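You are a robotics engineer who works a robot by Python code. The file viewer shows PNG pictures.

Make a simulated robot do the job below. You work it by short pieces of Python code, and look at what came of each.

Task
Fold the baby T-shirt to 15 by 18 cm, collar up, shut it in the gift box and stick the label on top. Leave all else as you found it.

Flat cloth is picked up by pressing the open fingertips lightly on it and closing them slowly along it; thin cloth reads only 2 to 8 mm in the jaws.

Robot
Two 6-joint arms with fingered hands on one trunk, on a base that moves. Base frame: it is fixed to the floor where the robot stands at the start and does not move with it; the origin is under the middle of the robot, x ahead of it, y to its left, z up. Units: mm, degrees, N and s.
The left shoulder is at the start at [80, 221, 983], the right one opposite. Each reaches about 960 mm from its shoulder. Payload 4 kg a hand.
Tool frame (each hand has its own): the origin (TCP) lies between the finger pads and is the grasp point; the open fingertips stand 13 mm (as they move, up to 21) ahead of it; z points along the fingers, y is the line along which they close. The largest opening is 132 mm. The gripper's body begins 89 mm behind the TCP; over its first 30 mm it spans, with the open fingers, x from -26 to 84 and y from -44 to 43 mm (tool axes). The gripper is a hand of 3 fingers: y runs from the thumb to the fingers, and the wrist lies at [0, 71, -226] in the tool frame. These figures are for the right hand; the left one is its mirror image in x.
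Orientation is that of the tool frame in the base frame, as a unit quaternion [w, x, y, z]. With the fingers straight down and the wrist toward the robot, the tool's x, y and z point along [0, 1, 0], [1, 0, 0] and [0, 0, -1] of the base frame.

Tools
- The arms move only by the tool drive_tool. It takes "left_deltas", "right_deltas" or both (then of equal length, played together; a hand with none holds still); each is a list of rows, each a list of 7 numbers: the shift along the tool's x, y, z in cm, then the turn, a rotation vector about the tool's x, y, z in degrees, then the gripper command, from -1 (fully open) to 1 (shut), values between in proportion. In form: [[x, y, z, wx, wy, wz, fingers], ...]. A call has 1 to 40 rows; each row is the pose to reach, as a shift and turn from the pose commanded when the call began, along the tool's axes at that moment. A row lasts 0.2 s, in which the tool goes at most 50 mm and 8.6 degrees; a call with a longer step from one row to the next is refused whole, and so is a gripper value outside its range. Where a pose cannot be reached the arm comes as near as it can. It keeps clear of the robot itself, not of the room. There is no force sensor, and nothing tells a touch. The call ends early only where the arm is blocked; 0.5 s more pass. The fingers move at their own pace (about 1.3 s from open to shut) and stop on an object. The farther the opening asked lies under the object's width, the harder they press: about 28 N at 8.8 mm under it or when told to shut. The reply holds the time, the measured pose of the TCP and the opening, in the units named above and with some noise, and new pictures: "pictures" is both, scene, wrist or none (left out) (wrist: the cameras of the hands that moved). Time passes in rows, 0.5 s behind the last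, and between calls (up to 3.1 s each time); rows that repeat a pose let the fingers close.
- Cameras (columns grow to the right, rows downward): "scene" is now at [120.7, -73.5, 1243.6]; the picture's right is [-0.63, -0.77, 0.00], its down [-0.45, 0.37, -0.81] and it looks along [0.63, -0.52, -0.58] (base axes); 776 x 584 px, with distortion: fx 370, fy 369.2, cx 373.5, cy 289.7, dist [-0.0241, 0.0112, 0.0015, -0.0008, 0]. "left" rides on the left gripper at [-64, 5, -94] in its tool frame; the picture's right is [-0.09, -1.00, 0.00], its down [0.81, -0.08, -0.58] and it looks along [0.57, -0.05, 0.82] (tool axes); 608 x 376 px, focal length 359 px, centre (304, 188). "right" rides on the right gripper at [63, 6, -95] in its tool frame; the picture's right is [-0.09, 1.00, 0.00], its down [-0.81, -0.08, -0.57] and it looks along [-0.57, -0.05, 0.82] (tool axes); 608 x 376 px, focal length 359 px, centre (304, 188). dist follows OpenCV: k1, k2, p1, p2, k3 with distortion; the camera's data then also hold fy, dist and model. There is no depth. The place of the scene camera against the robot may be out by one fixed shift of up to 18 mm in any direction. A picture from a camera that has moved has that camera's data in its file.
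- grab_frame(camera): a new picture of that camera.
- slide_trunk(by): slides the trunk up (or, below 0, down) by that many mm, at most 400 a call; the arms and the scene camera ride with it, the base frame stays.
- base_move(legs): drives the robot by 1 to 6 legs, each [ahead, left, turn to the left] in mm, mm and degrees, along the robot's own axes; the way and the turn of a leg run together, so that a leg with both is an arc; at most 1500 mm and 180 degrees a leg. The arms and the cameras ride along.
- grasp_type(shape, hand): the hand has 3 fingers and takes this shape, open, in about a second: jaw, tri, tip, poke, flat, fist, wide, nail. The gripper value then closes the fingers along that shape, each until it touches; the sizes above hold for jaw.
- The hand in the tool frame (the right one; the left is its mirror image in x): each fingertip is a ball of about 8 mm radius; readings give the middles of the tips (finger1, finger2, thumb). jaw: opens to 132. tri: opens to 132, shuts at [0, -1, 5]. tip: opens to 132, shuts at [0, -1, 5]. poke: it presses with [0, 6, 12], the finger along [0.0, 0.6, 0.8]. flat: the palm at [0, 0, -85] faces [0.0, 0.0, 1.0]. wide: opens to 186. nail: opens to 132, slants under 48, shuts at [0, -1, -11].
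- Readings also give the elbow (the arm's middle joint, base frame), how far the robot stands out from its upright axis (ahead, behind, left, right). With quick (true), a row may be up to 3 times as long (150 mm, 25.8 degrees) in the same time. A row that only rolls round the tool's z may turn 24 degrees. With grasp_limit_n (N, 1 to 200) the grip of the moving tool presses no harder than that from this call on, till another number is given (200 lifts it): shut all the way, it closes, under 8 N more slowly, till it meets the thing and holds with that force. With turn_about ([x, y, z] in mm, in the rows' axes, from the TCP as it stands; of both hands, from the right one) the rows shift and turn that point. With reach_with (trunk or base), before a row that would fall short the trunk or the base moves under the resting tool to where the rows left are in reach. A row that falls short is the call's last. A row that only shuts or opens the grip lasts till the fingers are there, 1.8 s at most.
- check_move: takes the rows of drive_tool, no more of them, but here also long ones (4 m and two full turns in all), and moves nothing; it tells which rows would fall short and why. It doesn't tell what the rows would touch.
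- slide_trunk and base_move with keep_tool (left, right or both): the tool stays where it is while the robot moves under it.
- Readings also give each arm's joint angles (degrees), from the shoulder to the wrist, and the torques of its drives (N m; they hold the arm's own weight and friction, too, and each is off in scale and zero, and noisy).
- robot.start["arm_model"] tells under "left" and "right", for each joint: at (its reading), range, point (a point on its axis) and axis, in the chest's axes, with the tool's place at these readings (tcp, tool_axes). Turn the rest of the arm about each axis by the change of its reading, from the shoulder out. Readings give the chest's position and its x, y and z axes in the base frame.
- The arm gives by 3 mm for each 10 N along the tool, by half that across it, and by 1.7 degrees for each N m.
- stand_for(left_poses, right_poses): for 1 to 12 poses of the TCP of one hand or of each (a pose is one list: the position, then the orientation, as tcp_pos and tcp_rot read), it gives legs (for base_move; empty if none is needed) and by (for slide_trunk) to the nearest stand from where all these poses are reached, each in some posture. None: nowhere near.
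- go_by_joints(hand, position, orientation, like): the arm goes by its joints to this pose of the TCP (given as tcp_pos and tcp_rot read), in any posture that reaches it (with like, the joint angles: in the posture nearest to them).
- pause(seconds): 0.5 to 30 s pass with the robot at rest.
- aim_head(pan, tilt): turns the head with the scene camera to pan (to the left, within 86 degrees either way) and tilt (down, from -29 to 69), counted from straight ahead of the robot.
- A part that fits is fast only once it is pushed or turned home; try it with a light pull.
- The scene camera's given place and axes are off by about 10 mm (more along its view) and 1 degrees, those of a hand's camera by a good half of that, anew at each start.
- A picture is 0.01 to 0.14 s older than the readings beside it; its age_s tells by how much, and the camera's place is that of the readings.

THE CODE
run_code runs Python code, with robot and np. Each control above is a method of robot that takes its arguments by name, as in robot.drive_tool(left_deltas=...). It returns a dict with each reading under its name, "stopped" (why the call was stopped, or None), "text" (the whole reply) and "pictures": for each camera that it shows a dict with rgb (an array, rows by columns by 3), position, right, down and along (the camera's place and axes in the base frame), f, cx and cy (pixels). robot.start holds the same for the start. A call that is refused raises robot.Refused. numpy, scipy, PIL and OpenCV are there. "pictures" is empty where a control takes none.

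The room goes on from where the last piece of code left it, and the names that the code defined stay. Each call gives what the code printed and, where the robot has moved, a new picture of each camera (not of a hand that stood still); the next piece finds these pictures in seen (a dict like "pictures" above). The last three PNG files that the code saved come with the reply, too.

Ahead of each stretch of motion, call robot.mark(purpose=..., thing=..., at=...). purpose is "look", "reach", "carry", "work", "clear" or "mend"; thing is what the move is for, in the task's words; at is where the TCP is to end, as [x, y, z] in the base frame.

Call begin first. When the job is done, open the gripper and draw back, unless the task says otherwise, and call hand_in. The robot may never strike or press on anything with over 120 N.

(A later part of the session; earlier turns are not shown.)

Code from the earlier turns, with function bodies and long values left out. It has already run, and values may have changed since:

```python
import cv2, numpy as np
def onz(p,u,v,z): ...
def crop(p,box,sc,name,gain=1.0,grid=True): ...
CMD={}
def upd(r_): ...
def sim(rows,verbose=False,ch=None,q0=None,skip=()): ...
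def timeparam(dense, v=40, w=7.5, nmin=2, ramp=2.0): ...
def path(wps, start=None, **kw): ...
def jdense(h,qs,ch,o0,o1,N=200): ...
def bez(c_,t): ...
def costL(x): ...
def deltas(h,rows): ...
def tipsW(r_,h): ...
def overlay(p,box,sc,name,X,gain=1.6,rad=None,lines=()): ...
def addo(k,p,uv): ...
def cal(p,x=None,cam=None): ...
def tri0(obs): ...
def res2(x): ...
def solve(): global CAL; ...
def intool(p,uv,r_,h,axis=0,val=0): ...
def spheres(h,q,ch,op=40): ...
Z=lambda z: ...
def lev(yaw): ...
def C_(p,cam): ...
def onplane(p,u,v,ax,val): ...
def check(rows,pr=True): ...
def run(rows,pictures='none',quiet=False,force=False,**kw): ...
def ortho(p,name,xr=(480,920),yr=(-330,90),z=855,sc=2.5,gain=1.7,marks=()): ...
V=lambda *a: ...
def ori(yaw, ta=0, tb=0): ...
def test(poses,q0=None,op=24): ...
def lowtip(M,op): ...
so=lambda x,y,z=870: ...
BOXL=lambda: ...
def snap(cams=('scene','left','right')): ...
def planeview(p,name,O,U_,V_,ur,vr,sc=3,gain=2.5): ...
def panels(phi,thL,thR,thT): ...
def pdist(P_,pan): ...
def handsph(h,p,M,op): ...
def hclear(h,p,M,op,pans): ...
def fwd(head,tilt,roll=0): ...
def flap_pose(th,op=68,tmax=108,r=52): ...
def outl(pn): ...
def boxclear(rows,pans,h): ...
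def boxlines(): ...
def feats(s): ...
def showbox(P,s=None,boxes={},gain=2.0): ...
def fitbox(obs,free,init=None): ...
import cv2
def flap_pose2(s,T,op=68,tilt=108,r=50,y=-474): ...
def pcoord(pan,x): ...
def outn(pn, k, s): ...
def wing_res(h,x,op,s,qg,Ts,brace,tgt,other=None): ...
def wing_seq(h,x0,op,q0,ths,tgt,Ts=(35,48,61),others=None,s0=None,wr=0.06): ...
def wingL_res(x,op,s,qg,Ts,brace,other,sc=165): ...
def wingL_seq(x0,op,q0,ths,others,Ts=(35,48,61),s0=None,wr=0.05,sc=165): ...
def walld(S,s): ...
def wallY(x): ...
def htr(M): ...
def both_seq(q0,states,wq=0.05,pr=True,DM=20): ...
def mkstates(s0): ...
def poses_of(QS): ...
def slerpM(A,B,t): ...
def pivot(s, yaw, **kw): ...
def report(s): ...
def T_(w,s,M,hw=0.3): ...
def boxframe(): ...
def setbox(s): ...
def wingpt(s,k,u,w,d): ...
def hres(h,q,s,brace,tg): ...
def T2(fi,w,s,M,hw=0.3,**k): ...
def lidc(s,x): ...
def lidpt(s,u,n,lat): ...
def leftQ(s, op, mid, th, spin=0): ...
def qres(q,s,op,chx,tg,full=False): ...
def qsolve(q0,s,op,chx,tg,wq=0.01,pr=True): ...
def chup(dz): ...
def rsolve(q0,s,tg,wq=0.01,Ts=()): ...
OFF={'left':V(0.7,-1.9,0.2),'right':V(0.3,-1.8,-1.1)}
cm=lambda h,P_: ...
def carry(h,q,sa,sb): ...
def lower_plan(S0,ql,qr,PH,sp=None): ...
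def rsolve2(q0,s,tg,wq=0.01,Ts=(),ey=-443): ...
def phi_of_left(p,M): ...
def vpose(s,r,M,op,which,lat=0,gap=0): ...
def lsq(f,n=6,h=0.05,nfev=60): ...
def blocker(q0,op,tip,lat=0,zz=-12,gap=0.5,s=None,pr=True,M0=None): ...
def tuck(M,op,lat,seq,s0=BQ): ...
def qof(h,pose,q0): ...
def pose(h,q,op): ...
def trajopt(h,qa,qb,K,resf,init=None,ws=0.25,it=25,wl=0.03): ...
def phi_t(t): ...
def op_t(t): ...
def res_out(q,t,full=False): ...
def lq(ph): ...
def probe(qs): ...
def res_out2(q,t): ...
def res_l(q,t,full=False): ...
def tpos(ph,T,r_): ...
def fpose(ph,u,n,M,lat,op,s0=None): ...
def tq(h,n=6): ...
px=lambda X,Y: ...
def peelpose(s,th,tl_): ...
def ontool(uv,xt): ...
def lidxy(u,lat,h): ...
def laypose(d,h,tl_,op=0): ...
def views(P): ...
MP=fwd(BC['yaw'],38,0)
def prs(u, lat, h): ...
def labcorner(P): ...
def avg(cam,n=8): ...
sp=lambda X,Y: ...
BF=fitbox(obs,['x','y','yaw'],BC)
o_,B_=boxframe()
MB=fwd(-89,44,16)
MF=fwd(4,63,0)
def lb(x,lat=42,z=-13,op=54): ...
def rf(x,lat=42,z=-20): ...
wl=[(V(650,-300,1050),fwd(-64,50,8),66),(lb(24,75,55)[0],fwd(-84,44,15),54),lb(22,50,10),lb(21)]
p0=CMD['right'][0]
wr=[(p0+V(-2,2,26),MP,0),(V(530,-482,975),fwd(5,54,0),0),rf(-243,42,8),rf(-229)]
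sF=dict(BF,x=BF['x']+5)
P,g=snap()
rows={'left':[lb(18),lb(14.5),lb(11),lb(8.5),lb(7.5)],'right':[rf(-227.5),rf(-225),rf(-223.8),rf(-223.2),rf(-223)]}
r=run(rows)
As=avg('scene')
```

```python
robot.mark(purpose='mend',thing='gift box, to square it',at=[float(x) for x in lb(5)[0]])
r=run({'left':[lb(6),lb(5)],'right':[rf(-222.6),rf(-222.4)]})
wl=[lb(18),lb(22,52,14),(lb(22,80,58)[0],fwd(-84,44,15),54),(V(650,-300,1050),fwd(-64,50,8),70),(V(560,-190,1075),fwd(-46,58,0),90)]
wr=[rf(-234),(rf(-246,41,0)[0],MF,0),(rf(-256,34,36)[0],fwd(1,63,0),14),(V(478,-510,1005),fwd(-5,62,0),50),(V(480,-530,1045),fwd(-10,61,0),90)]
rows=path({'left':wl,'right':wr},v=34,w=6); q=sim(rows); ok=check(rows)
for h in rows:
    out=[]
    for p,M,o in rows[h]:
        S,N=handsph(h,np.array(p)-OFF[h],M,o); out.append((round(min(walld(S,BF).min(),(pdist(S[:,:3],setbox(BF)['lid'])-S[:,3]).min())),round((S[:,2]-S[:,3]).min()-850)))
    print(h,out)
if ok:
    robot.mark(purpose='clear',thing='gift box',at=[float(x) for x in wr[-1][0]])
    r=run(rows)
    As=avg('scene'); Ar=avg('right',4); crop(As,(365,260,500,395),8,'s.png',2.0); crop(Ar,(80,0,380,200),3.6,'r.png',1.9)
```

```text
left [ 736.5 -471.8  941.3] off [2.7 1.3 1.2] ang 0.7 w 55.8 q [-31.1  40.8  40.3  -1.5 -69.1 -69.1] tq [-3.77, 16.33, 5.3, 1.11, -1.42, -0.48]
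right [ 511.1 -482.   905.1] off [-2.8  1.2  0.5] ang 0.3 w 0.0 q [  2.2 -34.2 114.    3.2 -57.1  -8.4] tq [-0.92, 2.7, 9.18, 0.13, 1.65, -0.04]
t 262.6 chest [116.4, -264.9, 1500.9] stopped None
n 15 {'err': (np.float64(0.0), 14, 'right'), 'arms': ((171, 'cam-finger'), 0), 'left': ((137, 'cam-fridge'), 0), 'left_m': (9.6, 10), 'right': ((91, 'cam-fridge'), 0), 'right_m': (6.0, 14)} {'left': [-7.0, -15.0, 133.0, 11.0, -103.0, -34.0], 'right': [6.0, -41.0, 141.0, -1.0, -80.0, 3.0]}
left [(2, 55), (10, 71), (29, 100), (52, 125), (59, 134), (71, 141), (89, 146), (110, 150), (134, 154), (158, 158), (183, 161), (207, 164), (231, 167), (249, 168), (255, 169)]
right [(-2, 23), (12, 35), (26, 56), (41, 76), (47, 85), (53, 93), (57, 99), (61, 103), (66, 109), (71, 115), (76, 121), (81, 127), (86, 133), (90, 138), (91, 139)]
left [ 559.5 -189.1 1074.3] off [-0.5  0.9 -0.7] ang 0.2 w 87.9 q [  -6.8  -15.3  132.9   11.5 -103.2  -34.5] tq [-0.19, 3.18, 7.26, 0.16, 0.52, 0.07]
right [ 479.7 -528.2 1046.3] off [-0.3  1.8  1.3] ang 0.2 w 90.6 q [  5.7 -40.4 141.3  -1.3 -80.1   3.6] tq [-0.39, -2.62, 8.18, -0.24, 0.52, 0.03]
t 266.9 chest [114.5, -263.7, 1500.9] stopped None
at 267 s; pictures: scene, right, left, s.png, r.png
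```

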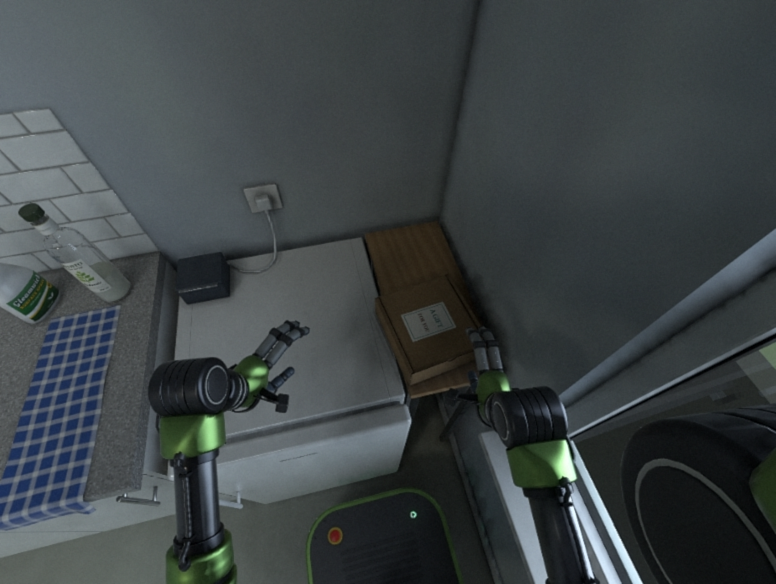

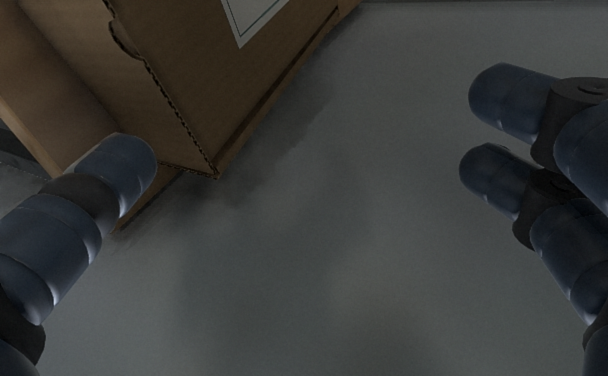

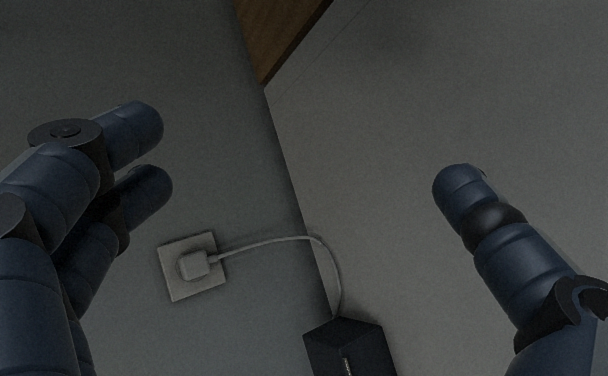

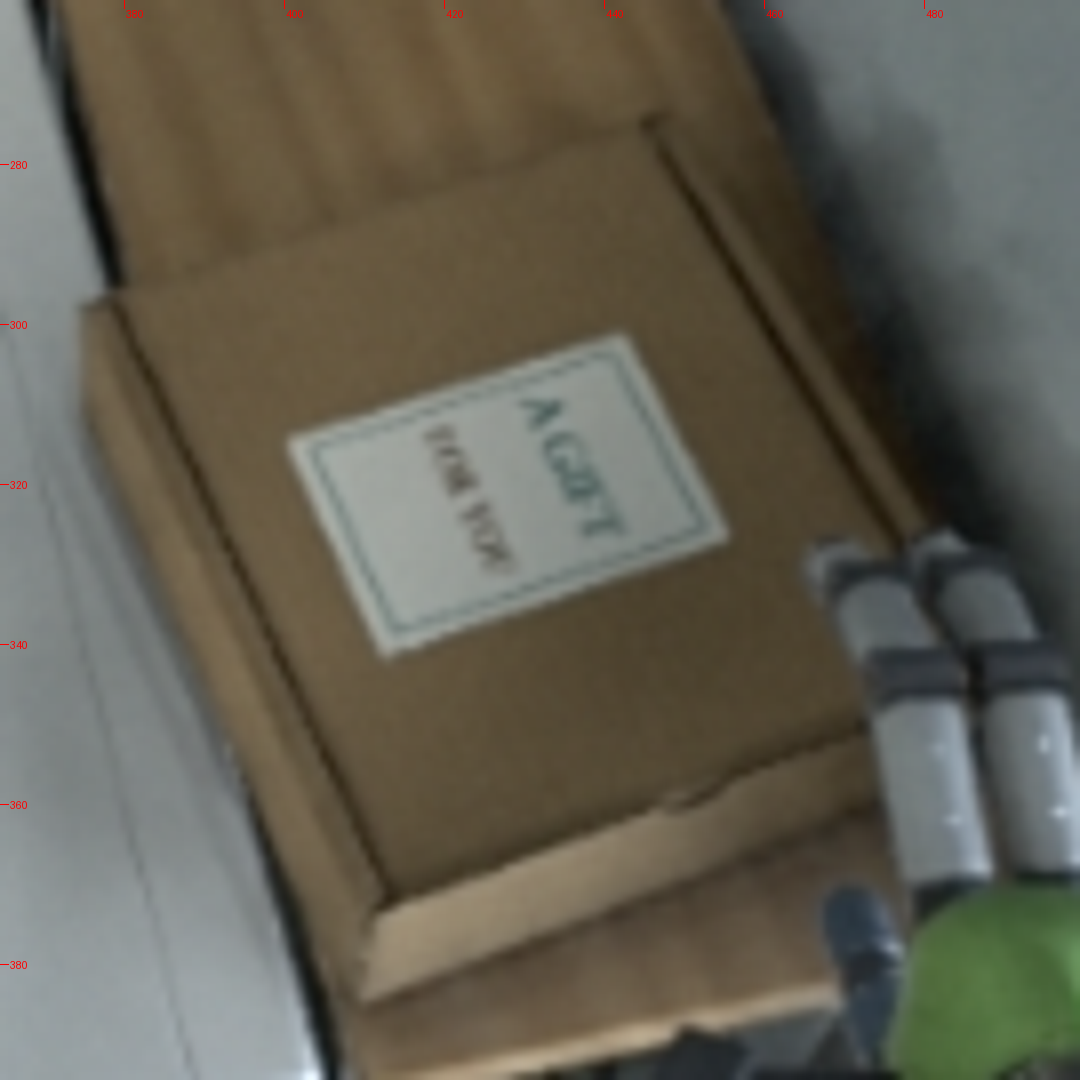

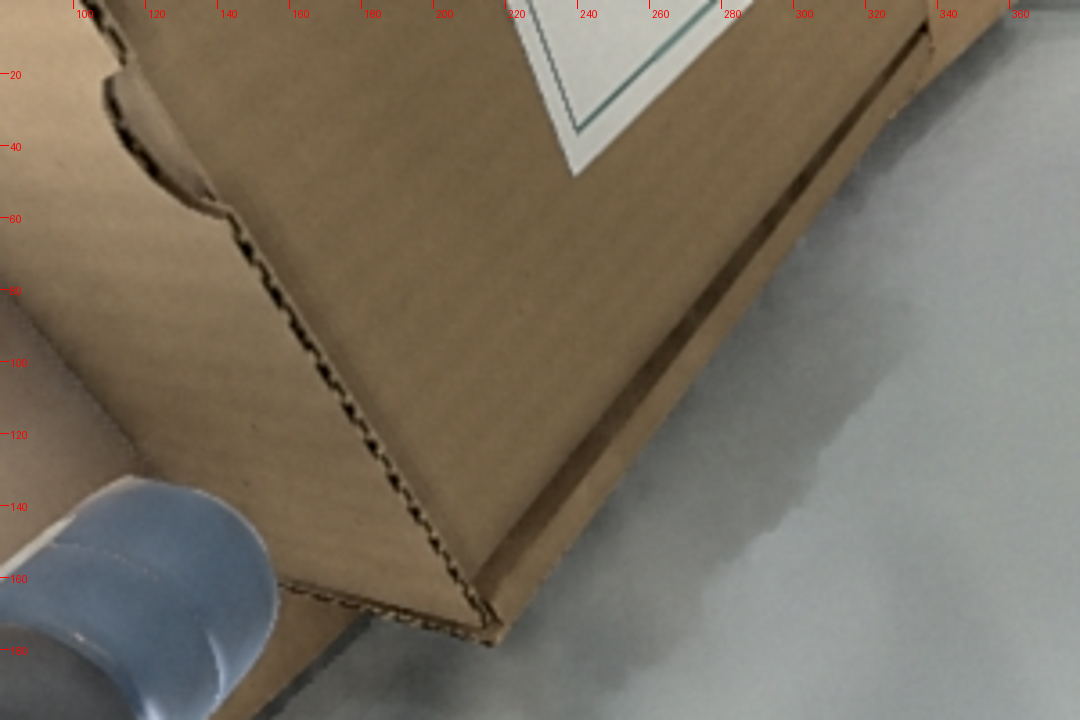

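```python
r=upd(robot.pause(seconds=4))
As2=avg('scene'); Ar2=avg('right',4); crop(Ar2,(80,0,380,200),3.6,'r.png',1.9); crop(As2,(365,260,500,395),8,'s.png',2.0)
cs=cal(As2); setbox(BF); o_,B_=boxframe()
print('label corners (u,lat)',[((onz(cs,*sp(*uv),925)-o_)@B_)[:2].round() for uv in((286,438),(624,332),(732,540),(386,660))])
f=lambda A:cv2.cvtColor(A['rgb'].astype(np.float32),cv2.COLOR_RGB2GRAY)[0:180,200:340]
print('shift in the right camera, px',cv2.phaseCorrelate(f(Ar),f(Ar2))[0])
print('box centre moved',np.linalg.norm((o_+B_@V(-107.5,0,0))[:2]-np.array([625,-467.9])).round())
```

```text
label corners (u,lat) [array([-68.,  66.]), array([-72., -48.]), array([-150.,  -45.]), array([-148.,   69.])]
shift in the right camera, px (0.09745603358319954, 0.07662505062945968)
box centre moved 41.0
at 271 s; pictures: scene, r.png, s.png
```

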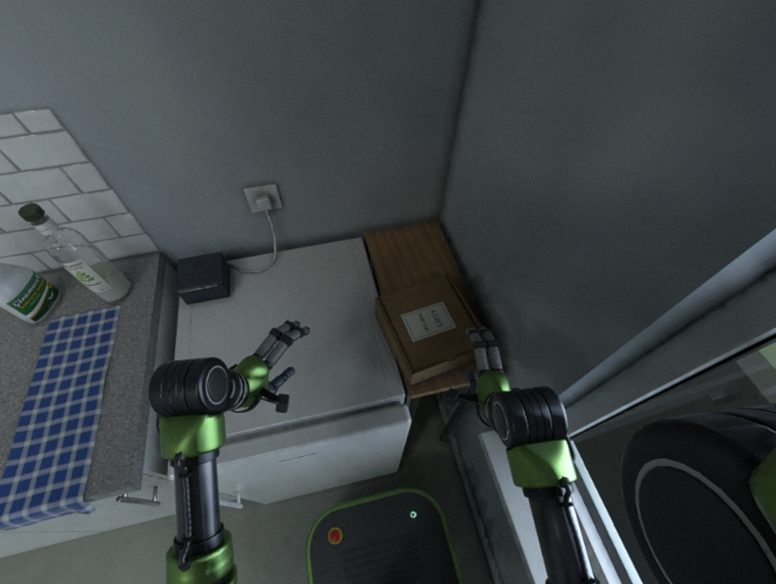

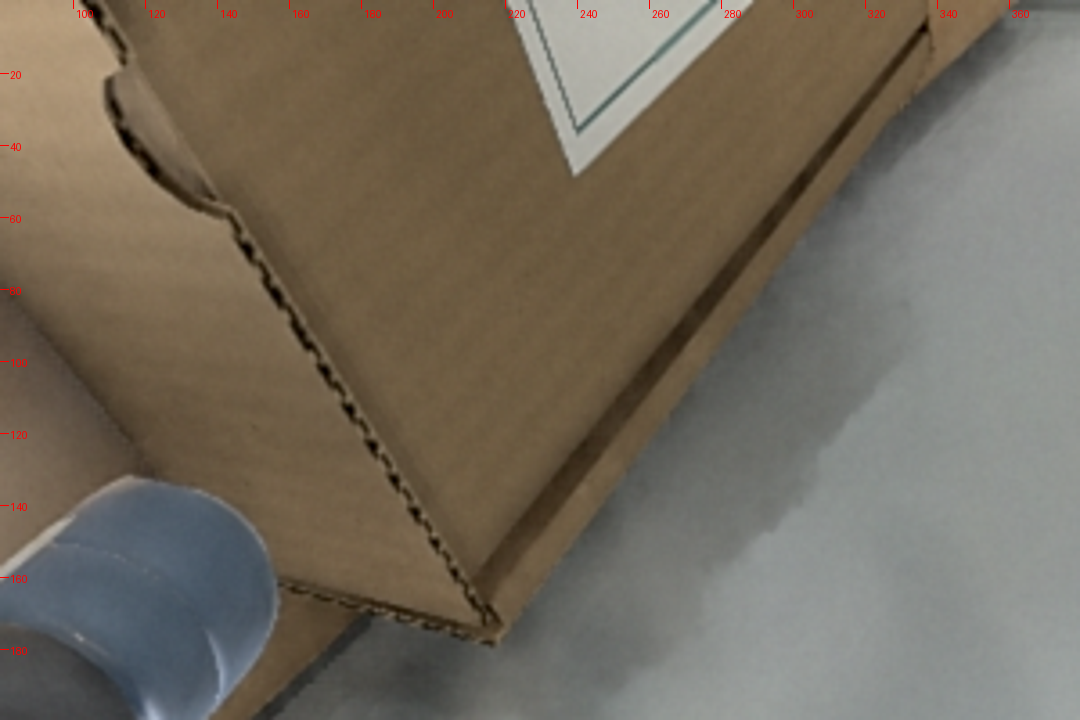

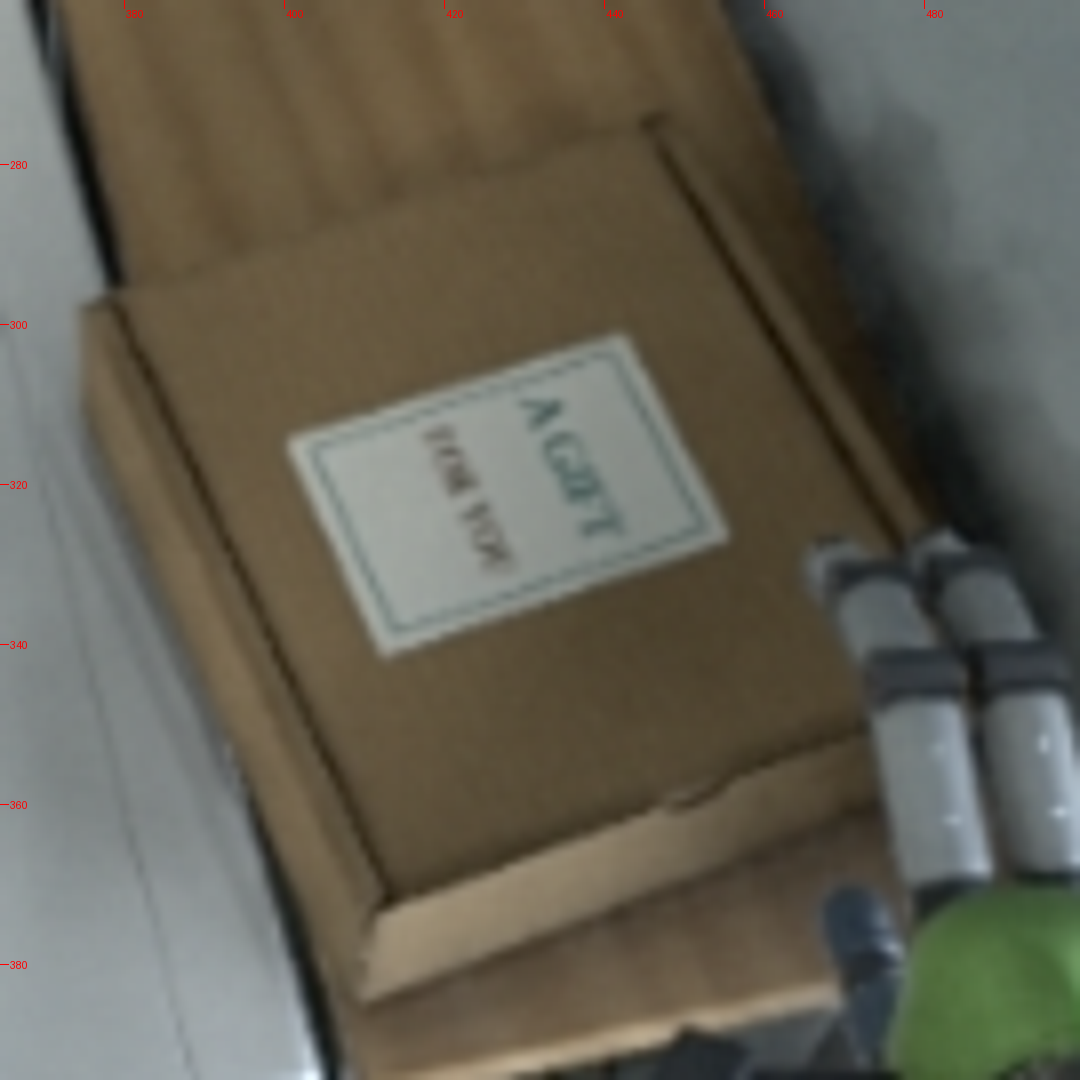

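Request:
hand_in()

```text
Handed in.
```

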